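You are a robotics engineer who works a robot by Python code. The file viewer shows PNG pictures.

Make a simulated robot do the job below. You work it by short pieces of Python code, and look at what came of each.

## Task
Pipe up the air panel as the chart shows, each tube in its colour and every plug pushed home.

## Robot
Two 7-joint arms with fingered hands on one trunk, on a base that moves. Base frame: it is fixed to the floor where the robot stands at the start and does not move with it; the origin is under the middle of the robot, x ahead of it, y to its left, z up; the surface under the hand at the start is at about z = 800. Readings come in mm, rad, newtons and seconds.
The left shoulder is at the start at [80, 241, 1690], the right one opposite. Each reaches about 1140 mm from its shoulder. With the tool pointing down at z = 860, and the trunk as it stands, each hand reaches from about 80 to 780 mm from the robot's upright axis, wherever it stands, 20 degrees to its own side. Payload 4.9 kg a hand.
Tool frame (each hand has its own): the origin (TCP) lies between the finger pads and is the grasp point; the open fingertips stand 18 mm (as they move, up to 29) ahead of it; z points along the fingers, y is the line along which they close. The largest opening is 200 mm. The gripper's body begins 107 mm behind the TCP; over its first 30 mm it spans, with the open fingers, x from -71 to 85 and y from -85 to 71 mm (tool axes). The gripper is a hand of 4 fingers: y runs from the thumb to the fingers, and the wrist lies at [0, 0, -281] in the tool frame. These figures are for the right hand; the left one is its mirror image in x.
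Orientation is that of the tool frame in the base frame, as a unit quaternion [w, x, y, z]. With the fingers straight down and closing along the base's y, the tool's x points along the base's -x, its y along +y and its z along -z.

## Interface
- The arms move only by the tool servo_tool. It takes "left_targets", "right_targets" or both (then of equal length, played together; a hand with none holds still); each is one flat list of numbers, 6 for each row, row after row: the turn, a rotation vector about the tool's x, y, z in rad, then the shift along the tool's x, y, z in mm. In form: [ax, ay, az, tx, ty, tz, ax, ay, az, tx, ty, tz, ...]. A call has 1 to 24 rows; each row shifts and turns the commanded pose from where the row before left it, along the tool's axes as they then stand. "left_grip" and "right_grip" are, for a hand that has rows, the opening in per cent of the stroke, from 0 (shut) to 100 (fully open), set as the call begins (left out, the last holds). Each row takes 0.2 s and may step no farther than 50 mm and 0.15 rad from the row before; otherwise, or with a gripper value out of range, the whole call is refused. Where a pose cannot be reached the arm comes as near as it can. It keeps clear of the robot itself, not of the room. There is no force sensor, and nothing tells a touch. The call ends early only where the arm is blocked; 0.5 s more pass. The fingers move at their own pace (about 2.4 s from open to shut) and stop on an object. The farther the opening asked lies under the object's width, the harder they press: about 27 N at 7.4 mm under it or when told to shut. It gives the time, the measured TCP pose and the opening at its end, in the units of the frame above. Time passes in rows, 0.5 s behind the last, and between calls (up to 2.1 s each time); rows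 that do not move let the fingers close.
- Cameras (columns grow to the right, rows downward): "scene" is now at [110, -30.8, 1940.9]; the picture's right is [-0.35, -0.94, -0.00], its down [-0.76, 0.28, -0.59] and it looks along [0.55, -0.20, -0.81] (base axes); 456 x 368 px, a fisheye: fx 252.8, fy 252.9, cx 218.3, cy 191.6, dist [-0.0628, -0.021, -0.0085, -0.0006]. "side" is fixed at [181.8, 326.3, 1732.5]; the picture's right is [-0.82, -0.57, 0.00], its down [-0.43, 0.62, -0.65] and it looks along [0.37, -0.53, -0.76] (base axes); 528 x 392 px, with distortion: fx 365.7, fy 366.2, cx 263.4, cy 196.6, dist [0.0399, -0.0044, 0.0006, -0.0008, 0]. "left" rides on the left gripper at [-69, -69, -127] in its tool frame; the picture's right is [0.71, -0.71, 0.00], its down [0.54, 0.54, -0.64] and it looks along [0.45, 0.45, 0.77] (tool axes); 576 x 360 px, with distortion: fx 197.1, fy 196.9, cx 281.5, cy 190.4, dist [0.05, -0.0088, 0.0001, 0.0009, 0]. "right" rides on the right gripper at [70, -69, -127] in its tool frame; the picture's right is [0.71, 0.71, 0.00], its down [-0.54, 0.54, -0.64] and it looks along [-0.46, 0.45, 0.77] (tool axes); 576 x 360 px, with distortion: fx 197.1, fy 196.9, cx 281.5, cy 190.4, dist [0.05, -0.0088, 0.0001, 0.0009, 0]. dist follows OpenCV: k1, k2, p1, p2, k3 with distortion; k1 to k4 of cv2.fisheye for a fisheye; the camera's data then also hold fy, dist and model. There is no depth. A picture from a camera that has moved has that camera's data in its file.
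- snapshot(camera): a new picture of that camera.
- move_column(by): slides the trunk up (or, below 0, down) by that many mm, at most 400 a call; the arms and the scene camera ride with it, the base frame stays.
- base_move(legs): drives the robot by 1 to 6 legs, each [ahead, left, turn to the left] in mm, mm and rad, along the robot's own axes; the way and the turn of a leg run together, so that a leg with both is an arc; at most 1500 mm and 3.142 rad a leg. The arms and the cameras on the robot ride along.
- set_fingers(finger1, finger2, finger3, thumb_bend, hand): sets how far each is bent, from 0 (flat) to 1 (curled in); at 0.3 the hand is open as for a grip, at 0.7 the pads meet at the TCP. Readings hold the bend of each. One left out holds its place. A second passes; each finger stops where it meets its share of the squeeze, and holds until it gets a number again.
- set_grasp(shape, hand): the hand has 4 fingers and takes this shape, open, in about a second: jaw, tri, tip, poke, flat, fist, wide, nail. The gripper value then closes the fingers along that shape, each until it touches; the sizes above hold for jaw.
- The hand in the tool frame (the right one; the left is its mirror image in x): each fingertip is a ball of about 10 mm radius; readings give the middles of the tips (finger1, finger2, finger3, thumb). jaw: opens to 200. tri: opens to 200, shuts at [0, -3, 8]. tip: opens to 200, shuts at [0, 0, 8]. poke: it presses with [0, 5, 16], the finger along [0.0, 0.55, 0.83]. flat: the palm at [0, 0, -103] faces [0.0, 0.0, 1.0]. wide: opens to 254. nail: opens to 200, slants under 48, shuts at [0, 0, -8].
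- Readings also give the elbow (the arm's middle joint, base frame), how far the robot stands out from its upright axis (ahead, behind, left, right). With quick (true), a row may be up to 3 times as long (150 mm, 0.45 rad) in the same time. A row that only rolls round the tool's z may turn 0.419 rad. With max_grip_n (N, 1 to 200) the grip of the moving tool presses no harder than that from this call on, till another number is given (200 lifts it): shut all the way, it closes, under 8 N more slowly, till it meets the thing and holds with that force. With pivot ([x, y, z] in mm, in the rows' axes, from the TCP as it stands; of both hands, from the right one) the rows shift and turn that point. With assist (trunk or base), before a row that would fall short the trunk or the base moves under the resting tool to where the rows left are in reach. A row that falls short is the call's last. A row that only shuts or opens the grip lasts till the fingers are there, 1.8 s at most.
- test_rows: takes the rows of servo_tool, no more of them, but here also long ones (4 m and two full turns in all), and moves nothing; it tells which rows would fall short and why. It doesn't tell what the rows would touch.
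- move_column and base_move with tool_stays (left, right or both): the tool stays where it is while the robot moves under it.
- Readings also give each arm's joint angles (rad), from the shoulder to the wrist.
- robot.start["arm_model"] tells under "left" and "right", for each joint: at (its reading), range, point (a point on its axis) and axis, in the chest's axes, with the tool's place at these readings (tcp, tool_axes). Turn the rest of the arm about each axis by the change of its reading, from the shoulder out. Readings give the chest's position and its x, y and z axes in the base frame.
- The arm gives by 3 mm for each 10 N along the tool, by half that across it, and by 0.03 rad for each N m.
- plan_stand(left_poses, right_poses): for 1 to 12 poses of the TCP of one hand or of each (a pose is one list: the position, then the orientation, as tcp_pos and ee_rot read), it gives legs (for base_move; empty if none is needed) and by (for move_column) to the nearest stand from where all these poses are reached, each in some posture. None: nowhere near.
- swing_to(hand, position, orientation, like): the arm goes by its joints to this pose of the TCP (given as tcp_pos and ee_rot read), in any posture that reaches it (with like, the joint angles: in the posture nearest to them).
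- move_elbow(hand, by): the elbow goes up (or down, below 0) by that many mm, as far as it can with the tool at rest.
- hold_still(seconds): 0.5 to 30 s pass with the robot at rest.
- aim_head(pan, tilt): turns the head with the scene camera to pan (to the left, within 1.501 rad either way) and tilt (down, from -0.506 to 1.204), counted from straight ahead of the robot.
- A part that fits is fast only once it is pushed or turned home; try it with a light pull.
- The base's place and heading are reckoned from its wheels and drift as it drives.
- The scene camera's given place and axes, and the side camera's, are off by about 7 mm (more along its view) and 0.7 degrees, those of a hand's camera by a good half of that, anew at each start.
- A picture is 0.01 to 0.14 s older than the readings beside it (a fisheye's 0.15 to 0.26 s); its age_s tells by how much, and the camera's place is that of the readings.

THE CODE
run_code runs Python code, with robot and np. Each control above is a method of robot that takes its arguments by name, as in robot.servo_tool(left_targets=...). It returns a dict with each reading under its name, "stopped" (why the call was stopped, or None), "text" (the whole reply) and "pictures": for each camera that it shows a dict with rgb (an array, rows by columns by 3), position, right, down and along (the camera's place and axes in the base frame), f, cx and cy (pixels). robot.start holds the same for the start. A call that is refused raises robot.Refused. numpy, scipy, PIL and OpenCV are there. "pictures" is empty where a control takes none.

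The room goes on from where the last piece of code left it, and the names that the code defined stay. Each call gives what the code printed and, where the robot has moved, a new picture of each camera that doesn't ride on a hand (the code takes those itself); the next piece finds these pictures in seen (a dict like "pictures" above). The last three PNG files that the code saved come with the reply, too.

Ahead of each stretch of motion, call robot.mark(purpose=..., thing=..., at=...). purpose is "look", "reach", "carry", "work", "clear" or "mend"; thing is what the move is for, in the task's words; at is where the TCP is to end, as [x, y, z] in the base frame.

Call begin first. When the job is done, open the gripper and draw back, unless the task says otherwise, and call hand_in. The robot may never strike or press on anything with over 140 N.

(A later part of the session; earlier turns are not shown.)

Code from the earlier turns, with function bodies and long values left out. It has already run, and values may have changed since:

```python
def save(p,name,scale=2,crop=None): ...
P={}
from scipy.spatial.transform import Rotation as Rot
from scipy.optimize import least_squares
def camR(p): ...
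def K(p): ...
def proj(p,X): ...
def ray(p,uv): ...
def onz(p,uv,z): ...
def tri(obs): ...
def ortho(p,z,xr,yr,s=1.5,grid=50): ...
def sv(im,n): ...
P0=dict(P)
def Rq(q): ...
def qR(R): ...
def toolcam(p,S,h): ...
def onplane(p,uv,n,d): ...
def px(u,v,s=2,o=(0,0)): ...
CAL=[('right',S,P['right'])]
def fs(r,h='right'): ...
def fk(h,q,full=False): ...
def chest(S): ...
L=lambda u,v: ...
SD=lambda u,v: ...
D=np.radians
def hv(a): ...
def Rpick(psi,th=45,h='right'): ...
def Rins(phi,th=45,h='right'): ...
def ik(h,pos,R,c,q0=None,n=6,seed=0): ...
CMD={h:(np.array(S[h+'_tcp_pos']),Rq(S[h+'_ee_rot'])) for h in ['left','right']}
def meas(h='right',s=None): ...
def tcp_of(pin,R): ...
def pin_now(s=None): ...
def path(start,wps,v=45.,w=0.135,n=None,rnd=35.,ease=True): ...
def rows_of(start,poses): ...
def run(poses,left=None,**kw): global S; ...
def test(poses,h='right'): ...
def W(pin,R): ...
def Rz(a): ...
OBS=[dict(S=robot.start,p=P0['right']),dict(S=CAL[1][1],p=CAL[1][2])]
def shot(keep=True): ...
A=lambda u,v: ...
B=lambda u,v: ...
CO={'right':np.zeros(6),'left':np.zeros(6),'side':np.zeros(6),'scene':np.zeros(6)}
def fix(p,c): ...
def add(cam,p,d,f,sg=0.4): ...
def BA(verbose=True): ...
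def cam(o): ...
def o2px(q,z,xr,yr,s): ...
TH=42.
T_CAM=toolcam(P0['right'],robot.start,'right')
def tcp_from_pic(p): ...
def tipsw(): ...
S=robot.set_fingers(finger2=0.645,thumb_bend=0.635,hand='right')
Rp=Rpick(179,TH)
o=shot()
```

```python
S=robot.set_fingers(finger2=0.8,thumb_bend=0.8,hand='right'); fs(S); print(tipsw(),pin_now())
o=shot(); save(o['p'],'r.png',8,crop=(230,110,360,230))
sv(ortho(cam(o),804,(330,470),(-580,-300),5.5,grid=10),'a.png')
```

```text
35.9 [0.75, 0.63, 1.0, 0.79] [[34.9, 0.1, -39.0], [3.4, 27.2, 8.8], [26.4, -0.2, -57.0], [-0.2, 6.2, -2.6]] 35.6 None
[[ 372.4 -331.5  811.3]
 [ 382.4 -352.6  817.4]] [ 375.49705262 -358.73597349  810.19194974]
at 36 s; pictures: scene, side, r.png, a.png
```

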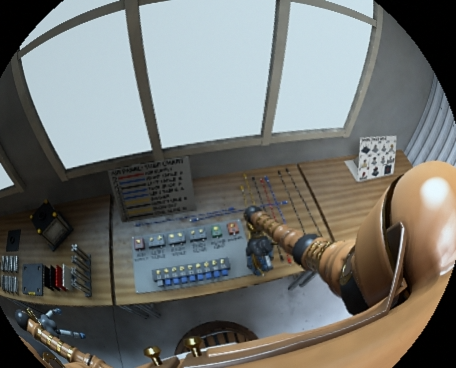

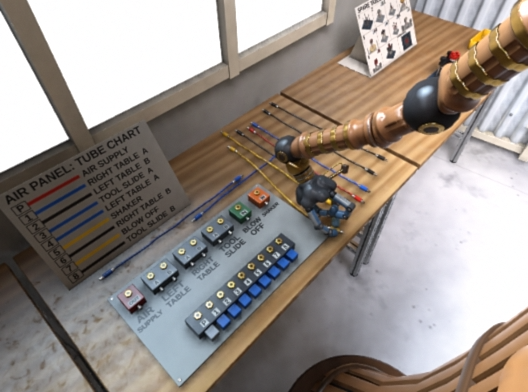

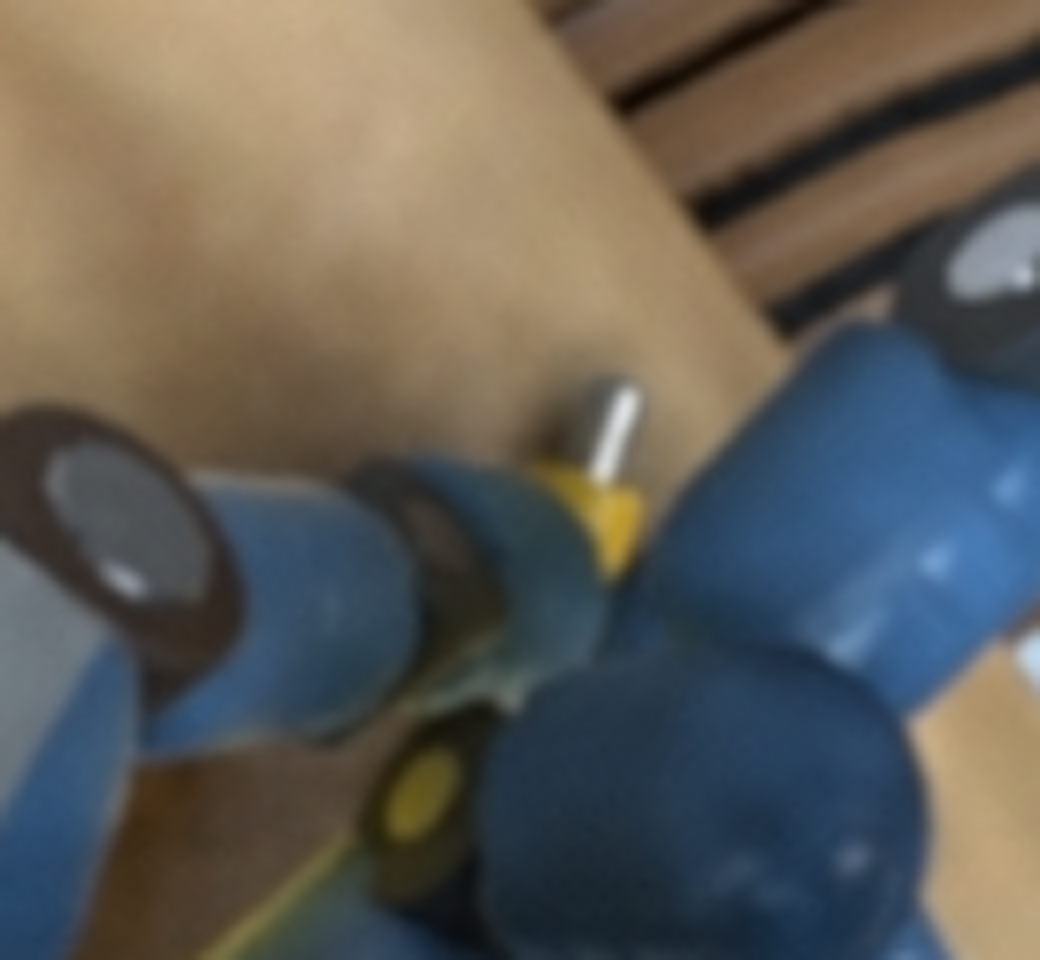

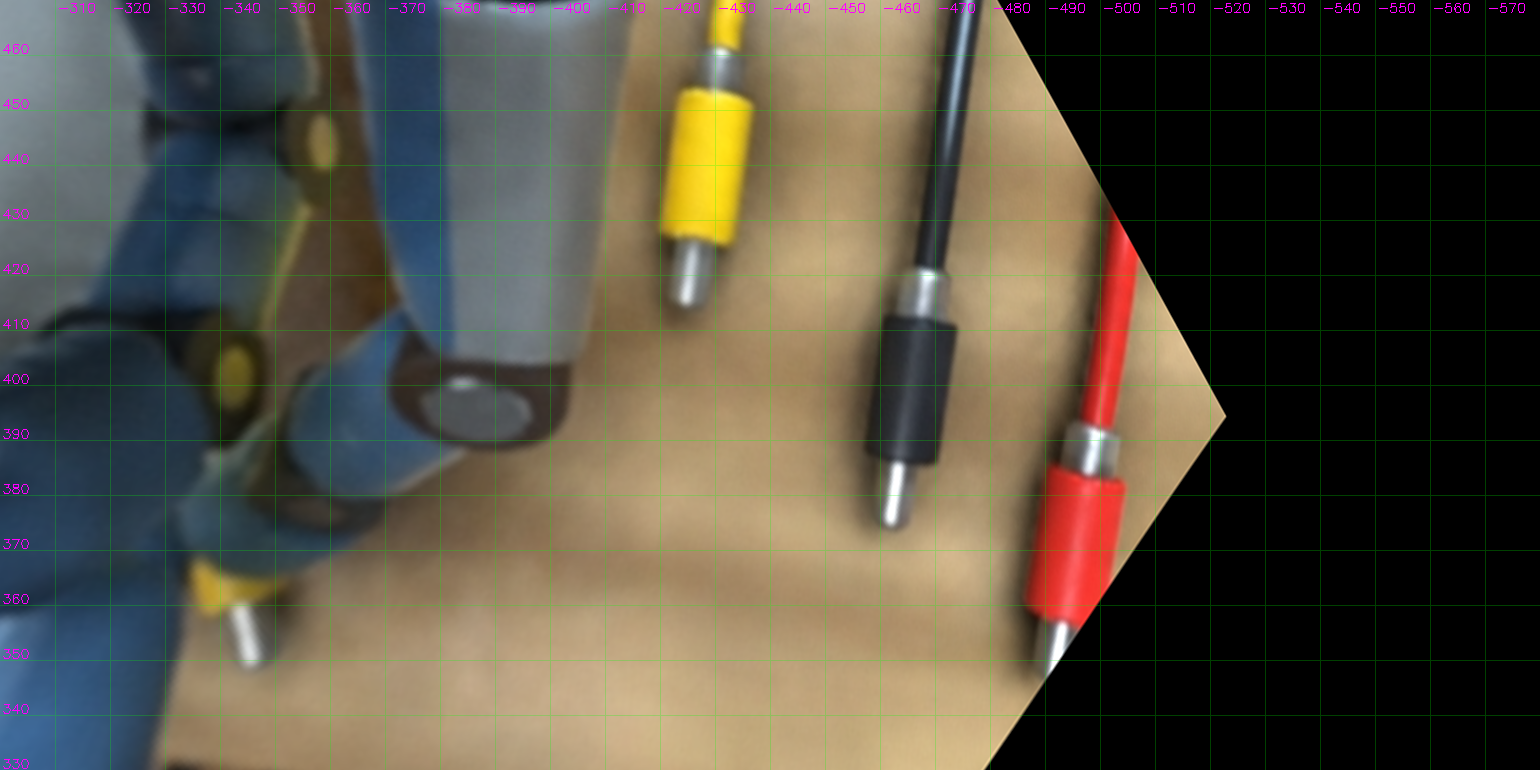

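```python
def nomcam(p):
    q=dict(p); R=np.array([[0.7071,0.7071,0],[-0.5417,0.5417,-0.6428],[-0.4545,0.4545,0.7660]]).T
    q['position']=NOMP.copy(); q['right'],q['down'],q['along']=R[:,0],R[:,1],R[:,2]; return q
tcs=[toolcam(o['p'],o['S'],'right') for o in OBS]
print(np.mean([t['position'] for t in tcs],0),np.std([t['position'] for t in tcs],0),np.mean([t['along'] for t in tcs],0),np.mean([t['down'] for t in tcs],0))
NOMP=np.array([69.7,-69.3,-127.2]); NC=nomcam(P0['right'])
FP=[] # (finger idx, tip, pip uv, dip uv)
def fp(s_,i,pip,dip,f): FP.append((i,np.array(s_['right_fingertips'][i]),None if pip is None else f(*pip),None if dip is None else f(*dip)))
f25=lambda u,v:px(u,v,2.5); f2=lambda u,v:px(u,v,2); f8=lambda u,v:px(u,v,8,(230,110))
fp(robot.start,3,(347,289),(376,169),f25); fp(robot.start,0,(1143,281),(1086,162),f25)
fp(CAL[0][1],0,(727,316),(627,320),f2); fp(CAL[0][1],3,(393,281),(497,288),f2); fp(CAL[0][1],2,(452,505),(506,415),f2)
fp(CAL[2][1],0,(899,231),(708,285),f2); fp(CAL[2][1],3,(410,287),(493,278),f2); fp(CAL[2][1],2,(438,513),(496,433),f2)
fp(CAL[3][1],3,(409,286),(503,290),f2); fp(CAL[3][1],2,(483,492),(566,422),f2)
fp(OBS[2]['S'],0,(852,430),(747,431),f25); fp(OBS[2]['S'],3,(512,361),(628,366),f25); fp(OBS[2]['S'],2,(604,611),(708,523),f25)
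fp(OBS[3]['S'],0,(1130,286),(887,354),f25)
fp(OBS[5]['S'],3,(5,475),(335,408),f8); fp(OBS[6]['S'],3,(65,483),(360,448),f8); fp(OBS[-1]['S'],3,(128,520),(440,540),f8)
DIRS={0:(np.array([1.,0,0]),np.array([0,-1.,0])),2:(np.array([-1.,0,0]),np.array([0,-1.,0])),3:(np.array([0,-1.,0]),np.array([1.,0,0]))}
def fpres(co,x,det=False):
    r0,z0,l1,l2,l3,c1,c2=x[:7]; q=fix(NC,co); res=[];out=[]
    for (i,tip,pu,du),a in zip(FP,x[7:].reshape(-1,3)):
        e,n=DIRS[i]; ez=np.array([0,0,1.]); d=lambda t:np.sin(t)*e+np.cos(t)*ez
        pip=r0*e+z0*ez+l1*d(a[0]); dip=pip+l2*d(a[1]); tp=dip+l3*d(a[2]); lat=tip@n
        res+=[(tp-tip)@e/0.6,(tp-tip)@ez/0.6]+list((proj(q,pip+n*(c1+lat*.5))-pu)/0.7)+list((proj(q,dip+n*(c2+lat*.8))-du)/0.7)
        out.append((i,pip.round(1),dip.round(1),np.degrees(a).round(0)))
    return out if det else np.array(res)
a0=[]
for i,tip,pu,du in FP:
    e,n=DIRS[i]; q=fix(NC,CO['right']); pip=onplane(q,pu,n,12);dip=onplane(q,du,n,11)
    ang=lambda v:np.arctan2(v@e,v[2]); a0+=[ang(pip-(57*e+[0,0,-112])),ang(dip-pip),ang(tip-dip)]
x0=np.r_[CO['right'],57,-112,67,41,28,12,11,a0]
s=least_squares(lambda x:np.r_[fpres(x[:6],x[6:]),x[:3]/5,x[3:6]/.007],x0,x_scale='jac',loss='soft_l1')
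sd=np.sqrt(np.diag(np.linalg.inv(s.jac.T@s.jac)))
print(s.x[:3].round(1),np.degrees(s.x[3:6]).round(2),s.x[6:13].round(1),'sd',sd[:13].round(2),'rms',np.sqrt((s.fun**2).mean()))
for l in fpres(s.x[:6],s.x[6:],True): print(l)
XF=s.x[6:].copy()
```

```text
[  70.43897838  -69.74202093 -127.2275017 ] [0.77384791 0.96513713 0.62475658] [-0.45522573  0.45508593  0.76529402] [-0.5413725   0.54092106 -0.64368067]
[-5.4  3.4 -4.6] [ 0.33 -0.11  0.17] [  58.8 -102.9   57.4   40.7   26.7    9.5    9.4] sd [0.83 1.08 2.36 0.01 0.01 0.   1.32 3.61 3.37 0.69 0.5  0.55 0.44] rms 1.45908162249417
(3, array([  0. , -92.6, -56.4]), array([   0. , -106.8,  -18.3]), array([36., 20.,  8.]))
(0, array([ 93.1,   0. , -56.8]), array([106.3,   0. , -18.3]), array([37., 19.,  4.]))
(0, array([ 59.2,   0. , -45.5]), array([ 31.7,   0. , -15.5]), array([  0., -43., -68.]))
(3, array([  0. , -72.6, -47.1]), array([  0. , -47.4, -15.1]), array([ 14., -38., -28.]))
(2, array([-59.7,   0. , -45.5]), array([-30.9,   0. , -16.7]), array([  1., -45., -66.]))
(0, array([ 91.3,   0. , -55.5]), array([ 59.3,   0. , -30.3]), array([  34.,  -52., -108.]))
(3, array([  0. , -68.8, -46.3]), array([  0. , -49.6, -10.4]), array([ 10., -28., -35.]))
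(2, array([-69.3,   0. , -46.4]), array([-35. ,   0. , -24.5]), array([ 11., -57., -81.]))
(3, array([  0. , -68.9, -46.4]), array([  0. , -45.2, -13.3]), array([ 10., -36., -43.]))
(2, array([-38.3,   0. , -49.2]), array([  2.1,   0. , -44.2]), array([ -21.,  -83., -121.]))
(0, array([ 46.2,   0. , -46.9]), array([ 18.3,   0. , -17.2]), array([-13., -43., -60.]))
(3, array([  0. , -68.8, -46.3]), array([  0. , -44.6, -13.6]), array([ 10., -37., -49.]))
(2, array([-37.2,   0. , -49.7]), array([  3. ,   0. , -43.3]), array([ -22.,  -81., -124.]))
(0, array([ 92.,   0., -56.]), array([ 59.6,   0. , -31.2]), array([  35.,  -53., -107.]))
(3, array([  0. , -49.6, -46.2]), array([  0. , -27. , -12.3]), array([ -9., -34., -50.]))
(3, array([  0. , -49. , -46.3]), array([  0. , -23.6, -14.5]), array([-10., -39., -48.]))
(3, array([  0. , -44.2, -47.3]), array([  0. , -14.4, -19.6]), array([-15., -47., -50.]))
at 36 s; pictures: none, as the robot has not moved
```

```python
CO['right']=np.r_[-5.5,3.3,-4.2,CO['right'][3:]]
robot.mark(purpose='mend',thing='yellow tube',at=[380,-356,818])
S=robot.set_fingers(thumb_bend=0.62,hand='right'); fs(S)
run(path(CMD['right'],[W((374,-355,813),Rp)],n=1)); fs(S); print(tipsw())
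S=robot.set_fingers(finger2=0.675,hand='right'); fs(S); print(tipsw(),pin_now())
o=shot(); save(o['p'],'r.png',8,crop=(230,110,360,230))
sv(ortho(cam(o),808.3,(330,470),(-580,-300),5.5,grid=10),'a.png')
```

```text
37.7 [0.75, 0.64, 1.0, 0.62] [[34.9, 0.1, -39.0], [5.8, 24.6, 7.7], [26.4, -0.2, -57.0], [0.1, -26.2, 3.1]] 45.4 None
t 38.5 pin [ 374.5 -354.8  812.3] err [ 0.5  0.2 -0.7] [-0.11  0.09  0.06] q [0.848, 0.454, -1.311, 0.763, 0.618, -1.691, -1.471] chest 1689.6
38.5 [0.75, 0.63, 1.0, 0.64] [[34.9, 0.1, -39.0], [3.7, 25.2, 7.7], [26.4, -0.2, -57.0], [-0.1, -24.1, 5.6]] 45.4 None
[[ 371.9 -329.6  814.4]
 [ 375.3 -378.9  813.5]]
39.8 [0.75, 0.69, 1.0, 0.62] [[34.9, 0.1, -39.0], [-1.9, 14.3, 6.3], [26.4, -0.2, -57.0], [0.0, -22.0, 1.1]] 42.5 None
[[ 377.1 -340.6  811.6]
 [ 378.7 -376.9  816.9]] [ 374.79693573 -354.84959321  812.19191162]
at 40 s; pictures: scene, side, r.png, a.png
```

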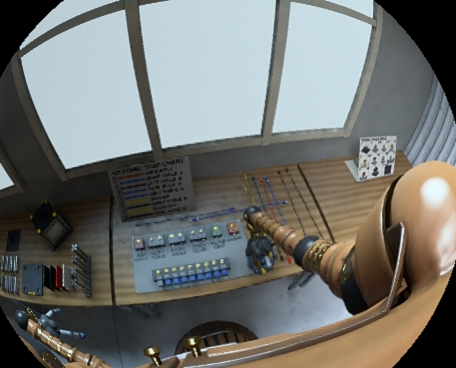

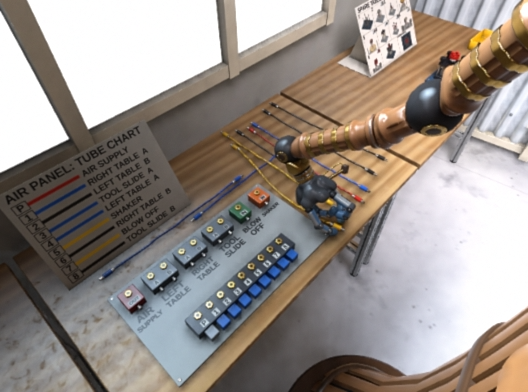

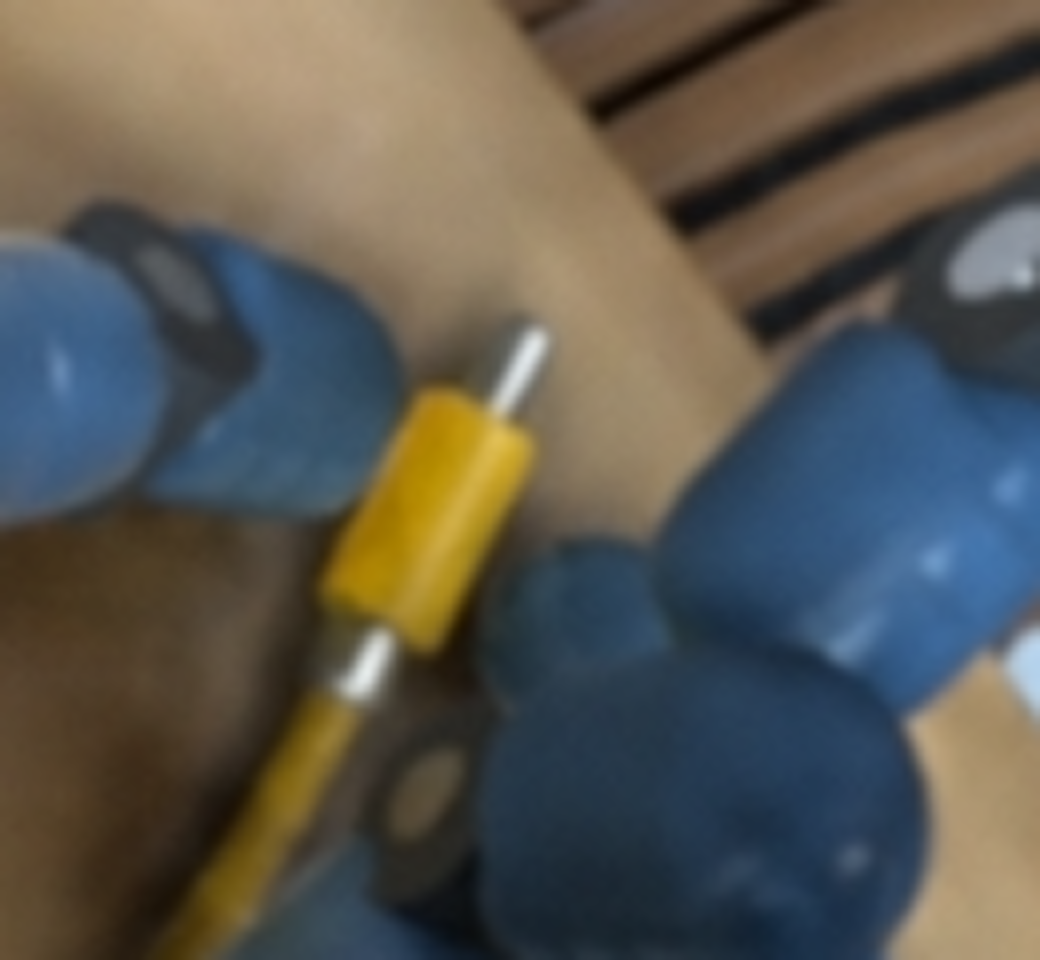

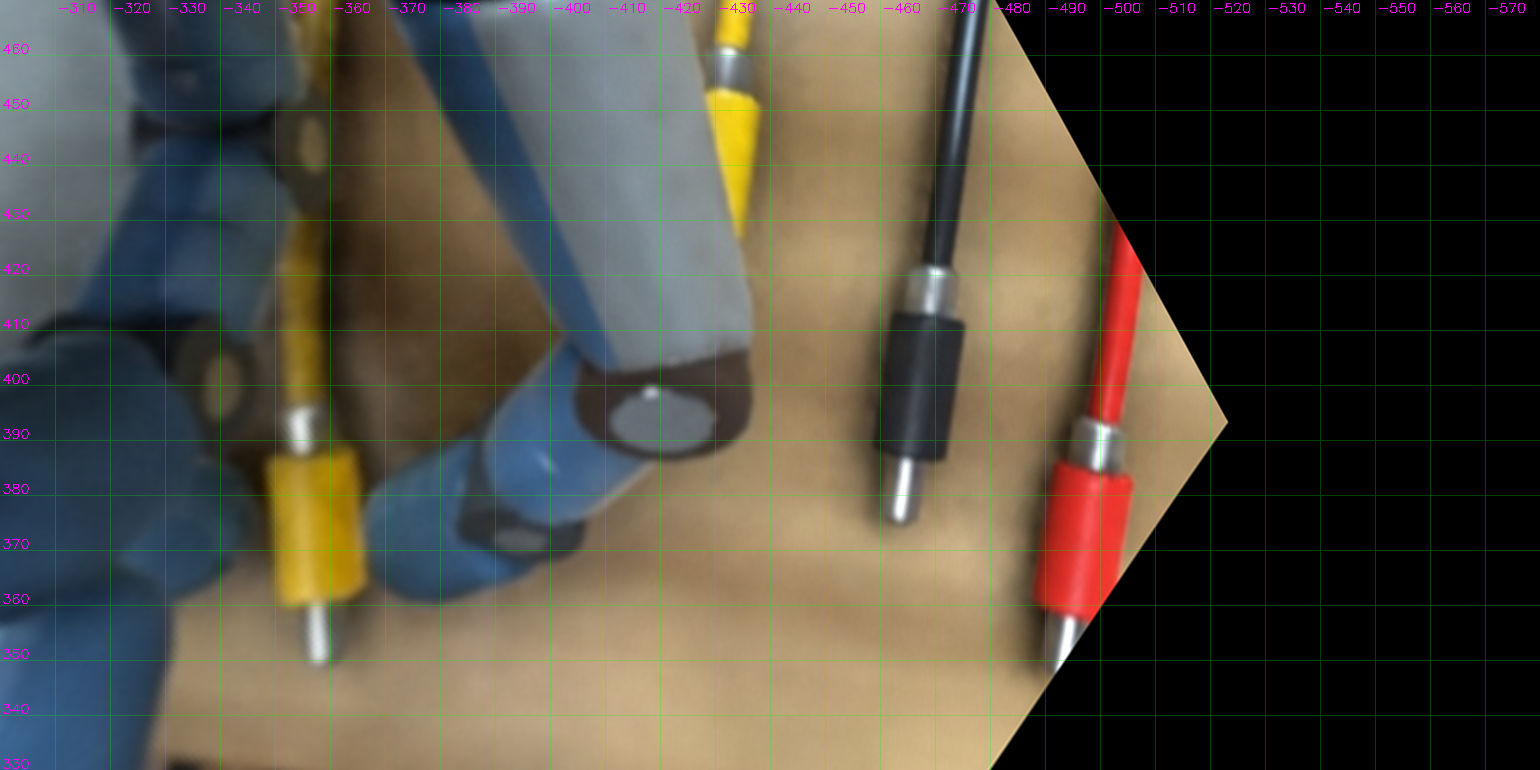

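```python
def rolled(psi,roll,th=None): return Rot.from_rotvec(hv(psi)*D(roll)).as_matrix()@Rpick(psi,th or TH)
Rp=rolled(182,-3)
print((Rp@np.array([[0,16,7],[0,-16,7]]).T).T)
run(path(CMD['right'],[W((375,-356.5,812.6),Rp)],n=1)); fs(S); print(tipsw())
S=robot.set_fingers(finger2=0.75,thumb_bend=0.75,hand='right'); fs(S); print(tipsw(),pin_now())
o=shot(); save(o['p'],'r.png',8,crop=(230,110,360,230))
```

```text
[[ -5.24818909  16.07695941  -4.3575093 ]
 [ -4.13293571 -15.85971888  -6.0322599 ]]
t 40.8 pin [ 376.2 -357.8  812.1] err [ 1.2 -1.3 -0.5] [-0.26  0.03  0.02] q [0.845, 0.461, -1.312, 0.754, 0.632, -1.688, -1.545] chest 1688.9
40.8 [0.75, 0.68, 1.0, 0.63] [[34.9, 0.1, -39.0], [-0.7, 16.9, 7.9], [26.4, -0.2, -57.0], [-0.3, -23.9, 2.8]] 44.7 None
[[ 375.7 -340.9  812. ]
 [ 380.3 -381.7  814.1]]
41.9 [0.75, 0.68, 1.0, 0.72] [[34.9, 0.1, -39.0], [0.9, 15.6, 7.0], [26.4, -0.2, -57.0], [-0.3, -6.7, 5.5]] 42.3 None
[[ 374.5 -340.7  815.4]
 [ 377.1 -362.9  814.7]] [ 375.49135436 -356.21669486  813.89738413]
at 42 s; pictures: scene, side, r.png
```

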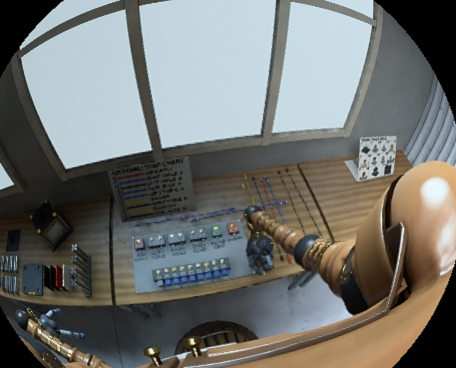

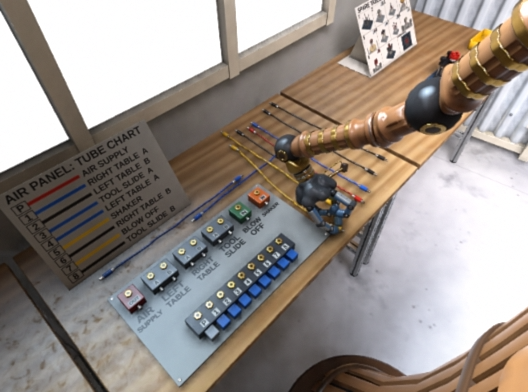

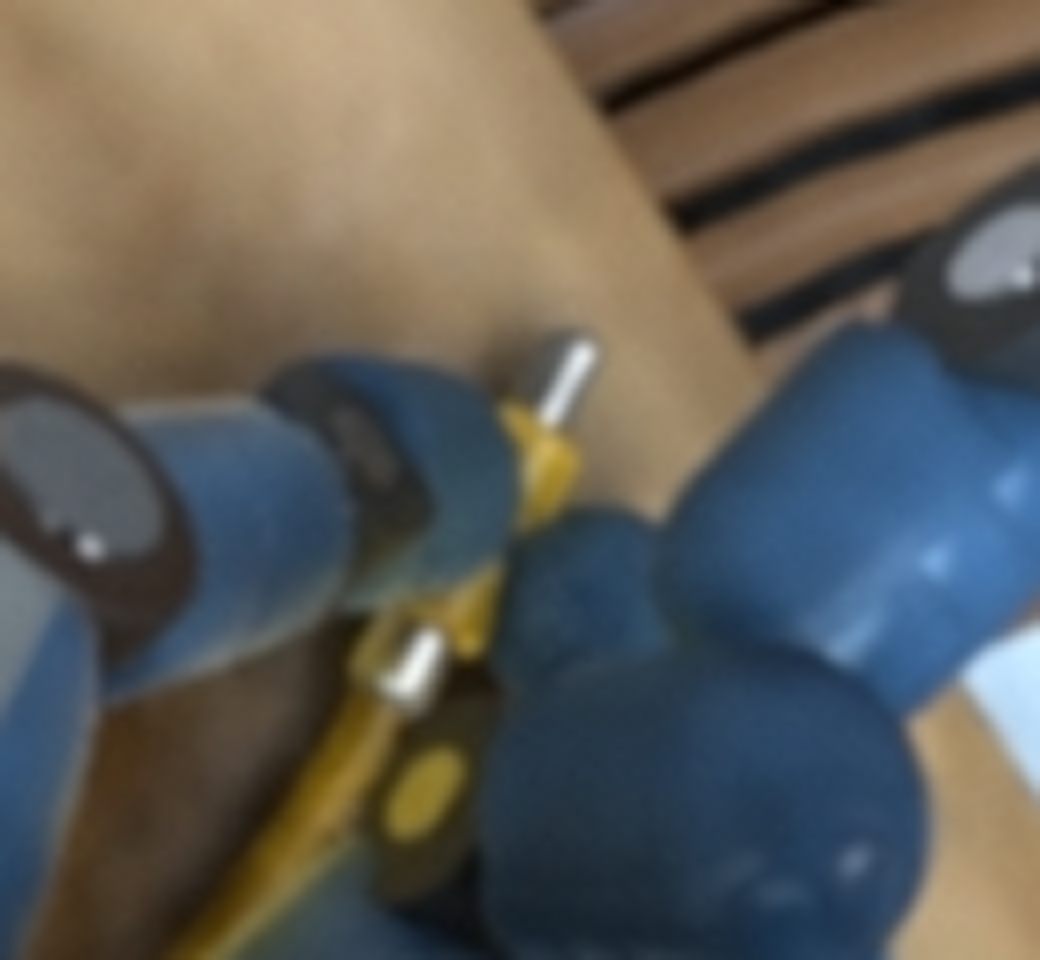

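```python
S=robot.set_fingers(finger2=0.645,thumb_bend=0.635,hand='right'); fs(S); print(tipsw())
run(path(CMD['right'],[W((375,-354,812.6),Rp)],n=1),max_grip_n=5); fs(S); print(tipsw(),S['right_shape'])
o=shot(); save(o['p'],'r.png',8,crop=(230,110,360,230))
sv(ortho(cam(o),808.3,(330,470),(-580,-300),5.5,grid=10),'a.png')
```

```text
43.5 [0.75, 0.64, 1.0, 0.6] [[34.9, 0.1, -39.0], [1.1, 24.5, 8.5], [26.4, -0.2, -57.0], [0.1, -32.4, 5.5]] 50.0 None
[[ 373.2 -330.2  813.4]
 [ 378.  -387.   812.5]]
t 44.2 pin [ 374.5 -354.4  812.4] err [-0.5 -0.4 -0.2] [-0.49 -0.07 -0.26] q [0.848, 0.457, -1.316, 0.764, 0.627, -1.693, -1.536] chest 1689.0
44.2 [0.75, 0.64, 1.0, 0.61] [[34.9, 0.1, -39.0], [1.1, 24.5, 8.5], [26.4, -0.2, -57.0], [0.2, -30.5, 7.1]] 49.5 None
[[ 372.2 -330.   813.3]
 [ 375.4 -384.9  811.3]] fingers
at 44 s; pictures: scene, side, r.png, a.png
```

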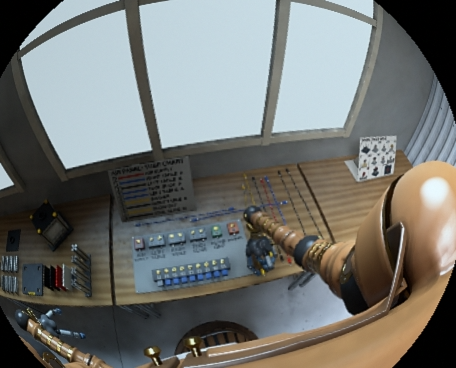

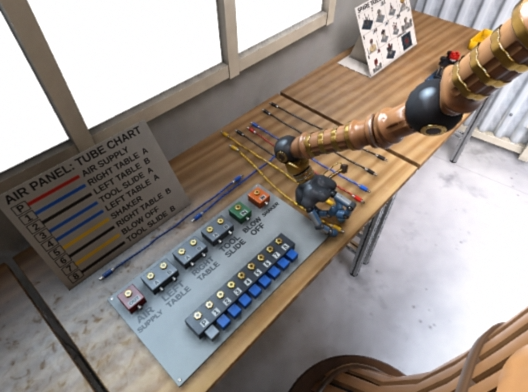

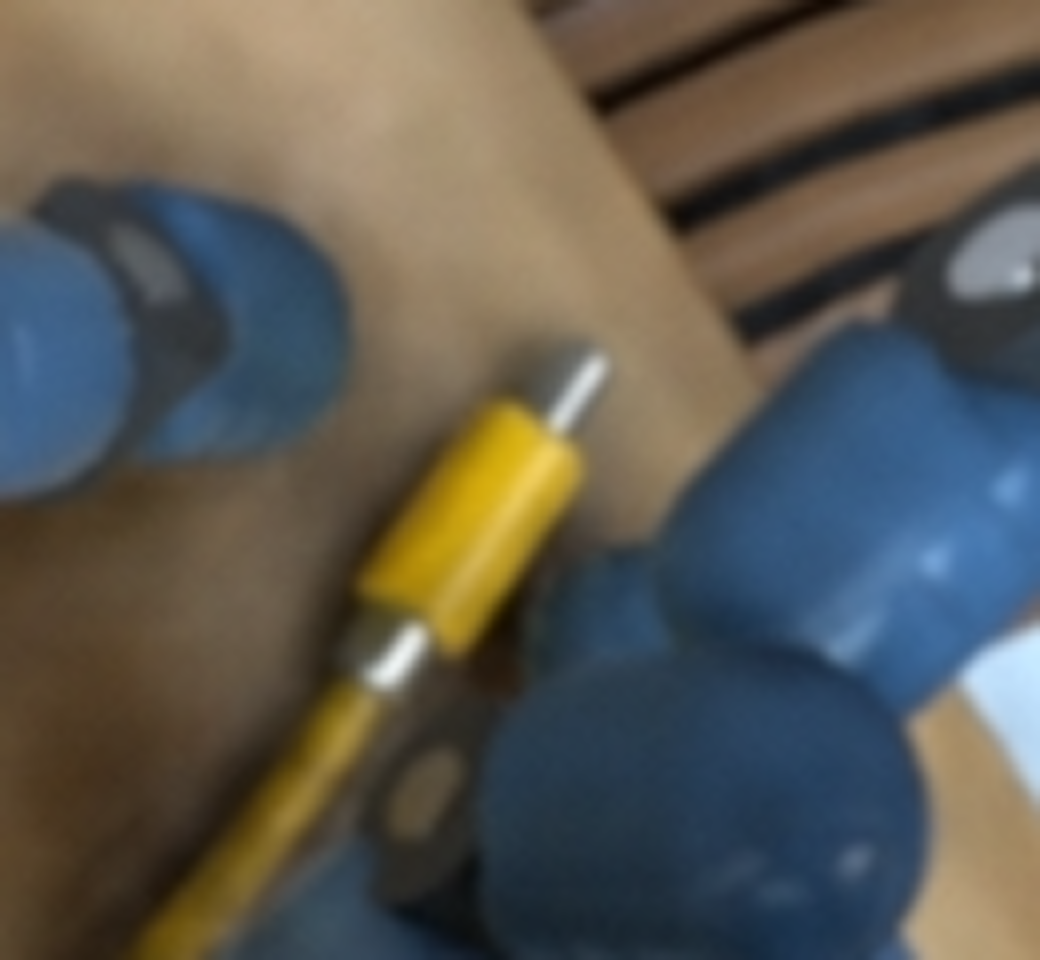

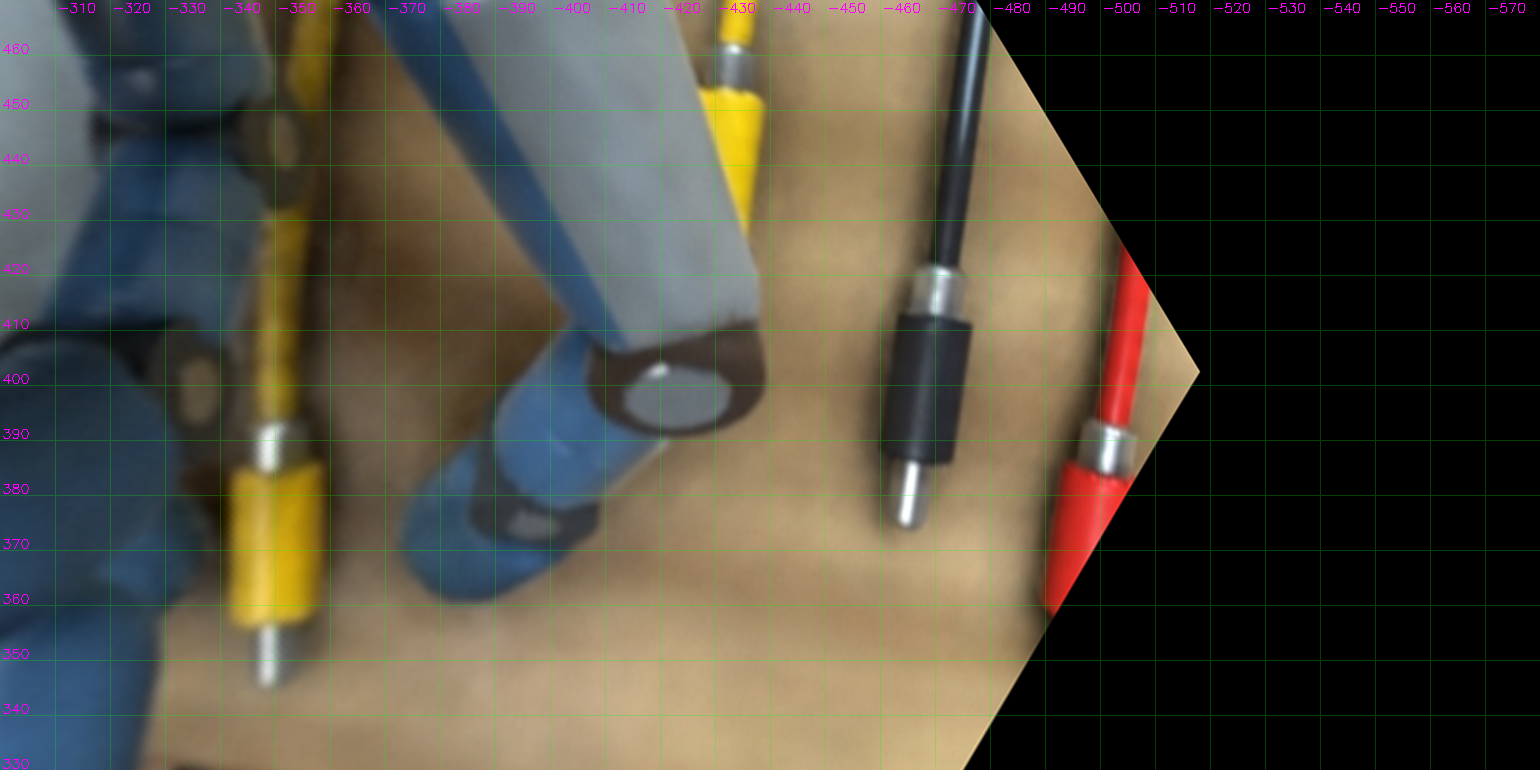

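```python
S=robot.set_fingers(thumb_bend=0.67,hand='right'); fs(S); print(tipsw(),pin_now())
S=robot.set_fingers(finger2=0.68,thumb_bend=0.685,hand='right'); fs(S); print(tipsw(),pin_now())
o=shot(); save(o['p'],'r.png',8,crop=(230,110,360,230))
sv(ortho(cam(o),808.3,(330,470),(-580,-300),5.5,grid=10),'a.png')
```

```text
45.1 [0.75, 0.64, 1.0, 0.63] [[34.9, 0.1, -39.0], [1.1, 24.5, 8.5], [26.4, -0.2, -57.0], [-0.1, -29.0, 8.1]] 50.3 None
[[ 373.4 -331.1  814.9]
 [ 376.4 -384.5  812.3]] [ 375.90595464 -355.55709245  814.083684  ]
46.5 [0.75, 0.66, 1.0, 0.64] [[34.9, 0.1, -39.0], [2.3, 19.1, 8.2], [26.4, -0.2, -57.0], [0.8, -22.5, 5.3]] 44.9 None
[[ 371.9 -335.9  813.9]
 [ 376.3 -377.3  813. ]] [ 374.80515616 -354.80786341  812.08501943]
at 47 s; pictures: scene, side, r.png, a.png
```

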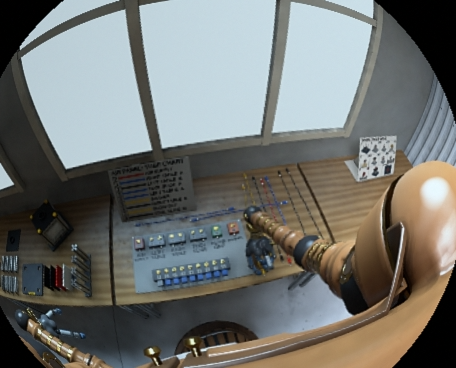

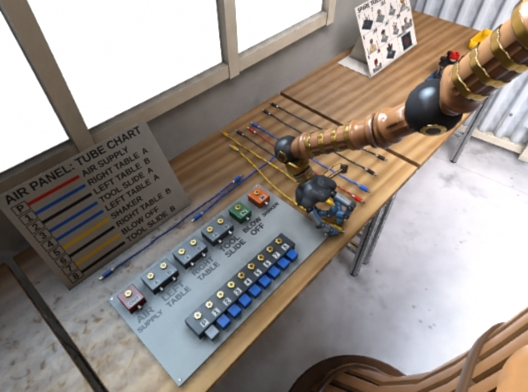

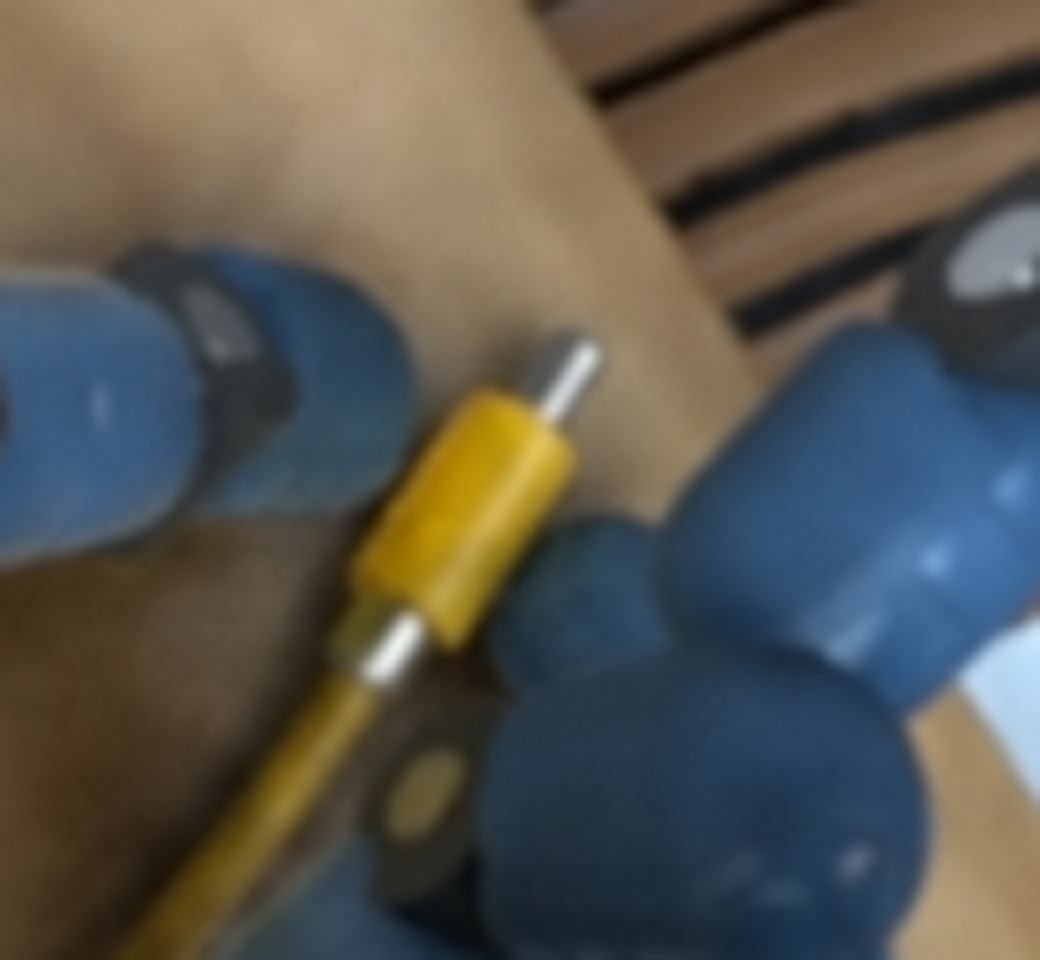

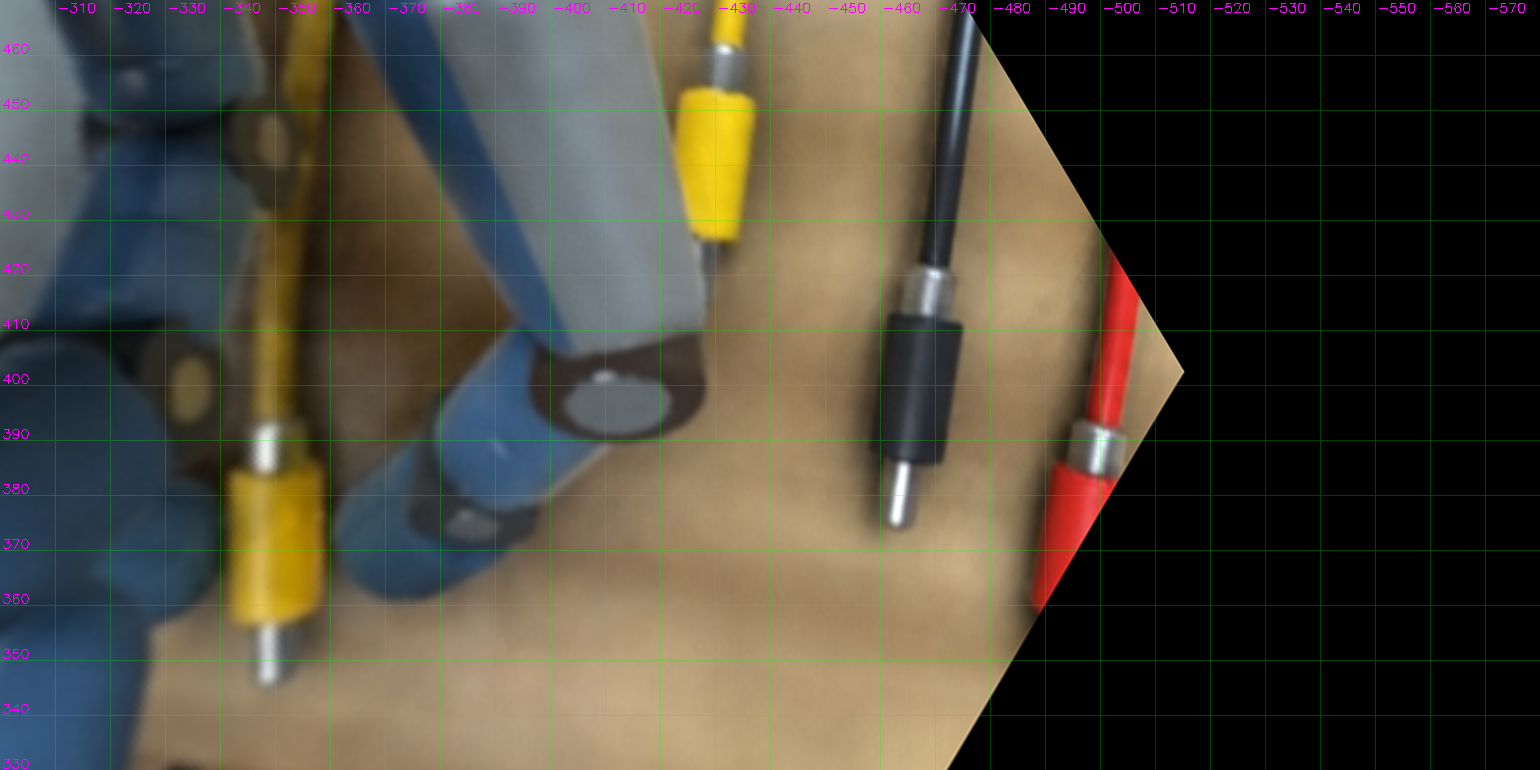

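```python
S=robot.set_fingers(finger2=0.70,thumb_bend=0.72,hand='right'); fs(S); print(tipsw(),pin_now())
S=robot.hold_still(seconds=1.0); fs(S); print(tipsw(),pin_now())
o=shot(); save(o['p'],'r.png',8,crop=(230,110,360,230))
sv(ortho(cam(o),808.3,(330,470),(-580,-300),5.5,grid=10),'a.png')
```

```text
48.0 [0.75, 0.67, 1.0, 0.69] [[34.9, 0.1, -39.0], [-0.2, 16.8, 10.3], [26.4, -0.2, -57.0], [-0.1, -17.3, 8.4]] 45.9 None
[[ 374.4 -338.3  811.5]
 [ 376.7 -372.4  811.6]] [ 376.80553757 -355.12985366  813.18434519]
49.2 [0.75, 0.67, 1.0, 0.71] [[34.9, 0.1, -39.0], [-0.2, 16.2, 10.2], [26.4, -0.2, -57.0], [-0.1, -17.0, 9.1]] 46.0 None
[[ 374.4 -338.9  811.7]
 [ 376.1 -372.1  811.2]] [ 376.69564633 -355.14384879  813.2931375 ]
at 49 s; pictures: scene, side, r.png, a.png
```

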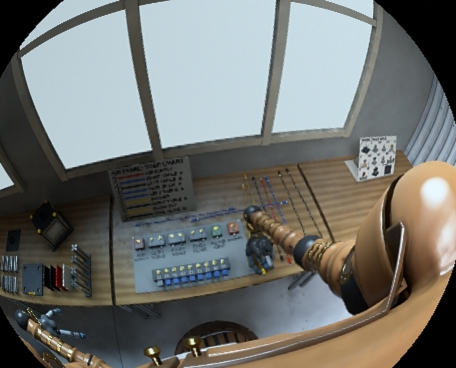

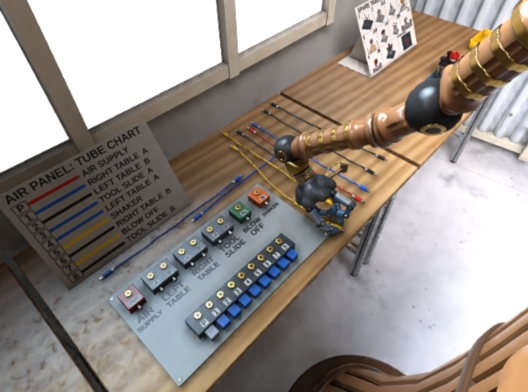

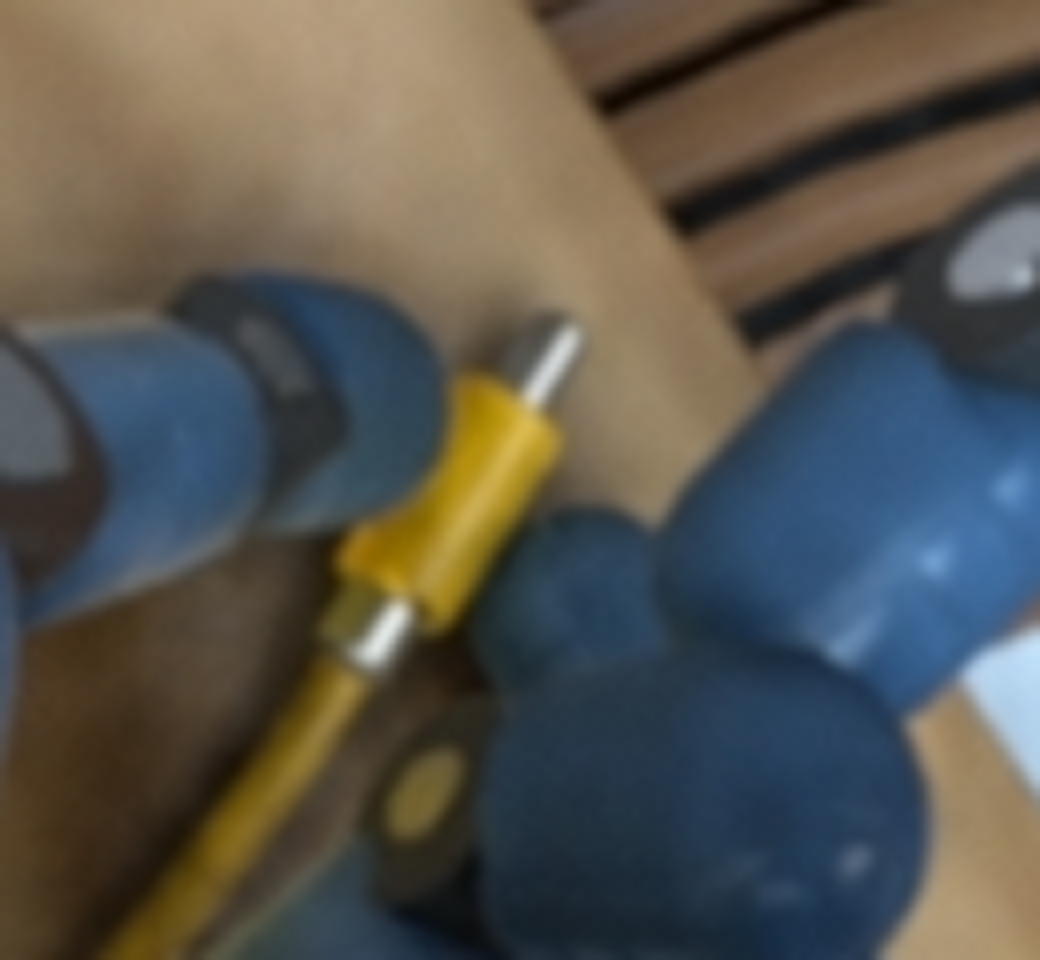

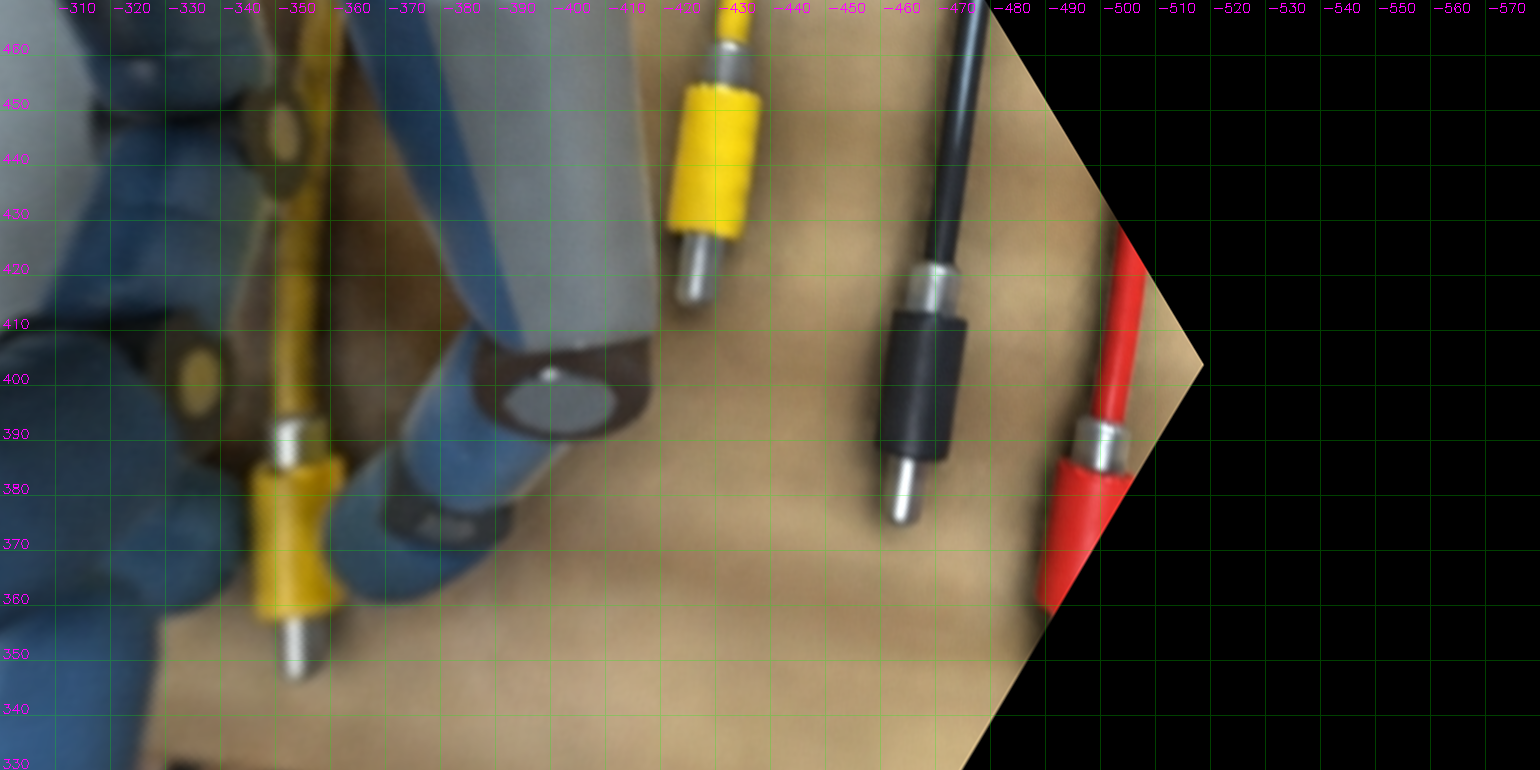

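```python
robot.mark(purpose='carry',thing='yellow tube',at=[380,-354,845])
run([W((375,-354,z),Rp) for z in (815,820,828,840)]); fs(S); print(tipsw())
o=shot(); save(o['p'],'r.png',8,crop=(230,110,360,230))
```

```text
t 50.5 pin [ 374.8 -354.6  839.2] err [-0.2 -0.6 -0.8] [-0.45 -0.07 -0.16] q [0.977, 0.44, -1.388, 0.915, 0.6, -1.782, -1.508] chest 1689.3
50.5 [0.75, 0.67, 1.0, 0.71] [[34.9, 0.1, -39.0], [-0.2, 16.2, 10.2], [26.4, -0.2, -57.0], [-0.7, -15.6, 8.2]] 45.4 None
[[ 372.5 -338.4  837.6]
 [ 375.2 -370.1  837.3]]
at 50 s; pictures: scene, side, r.png
```

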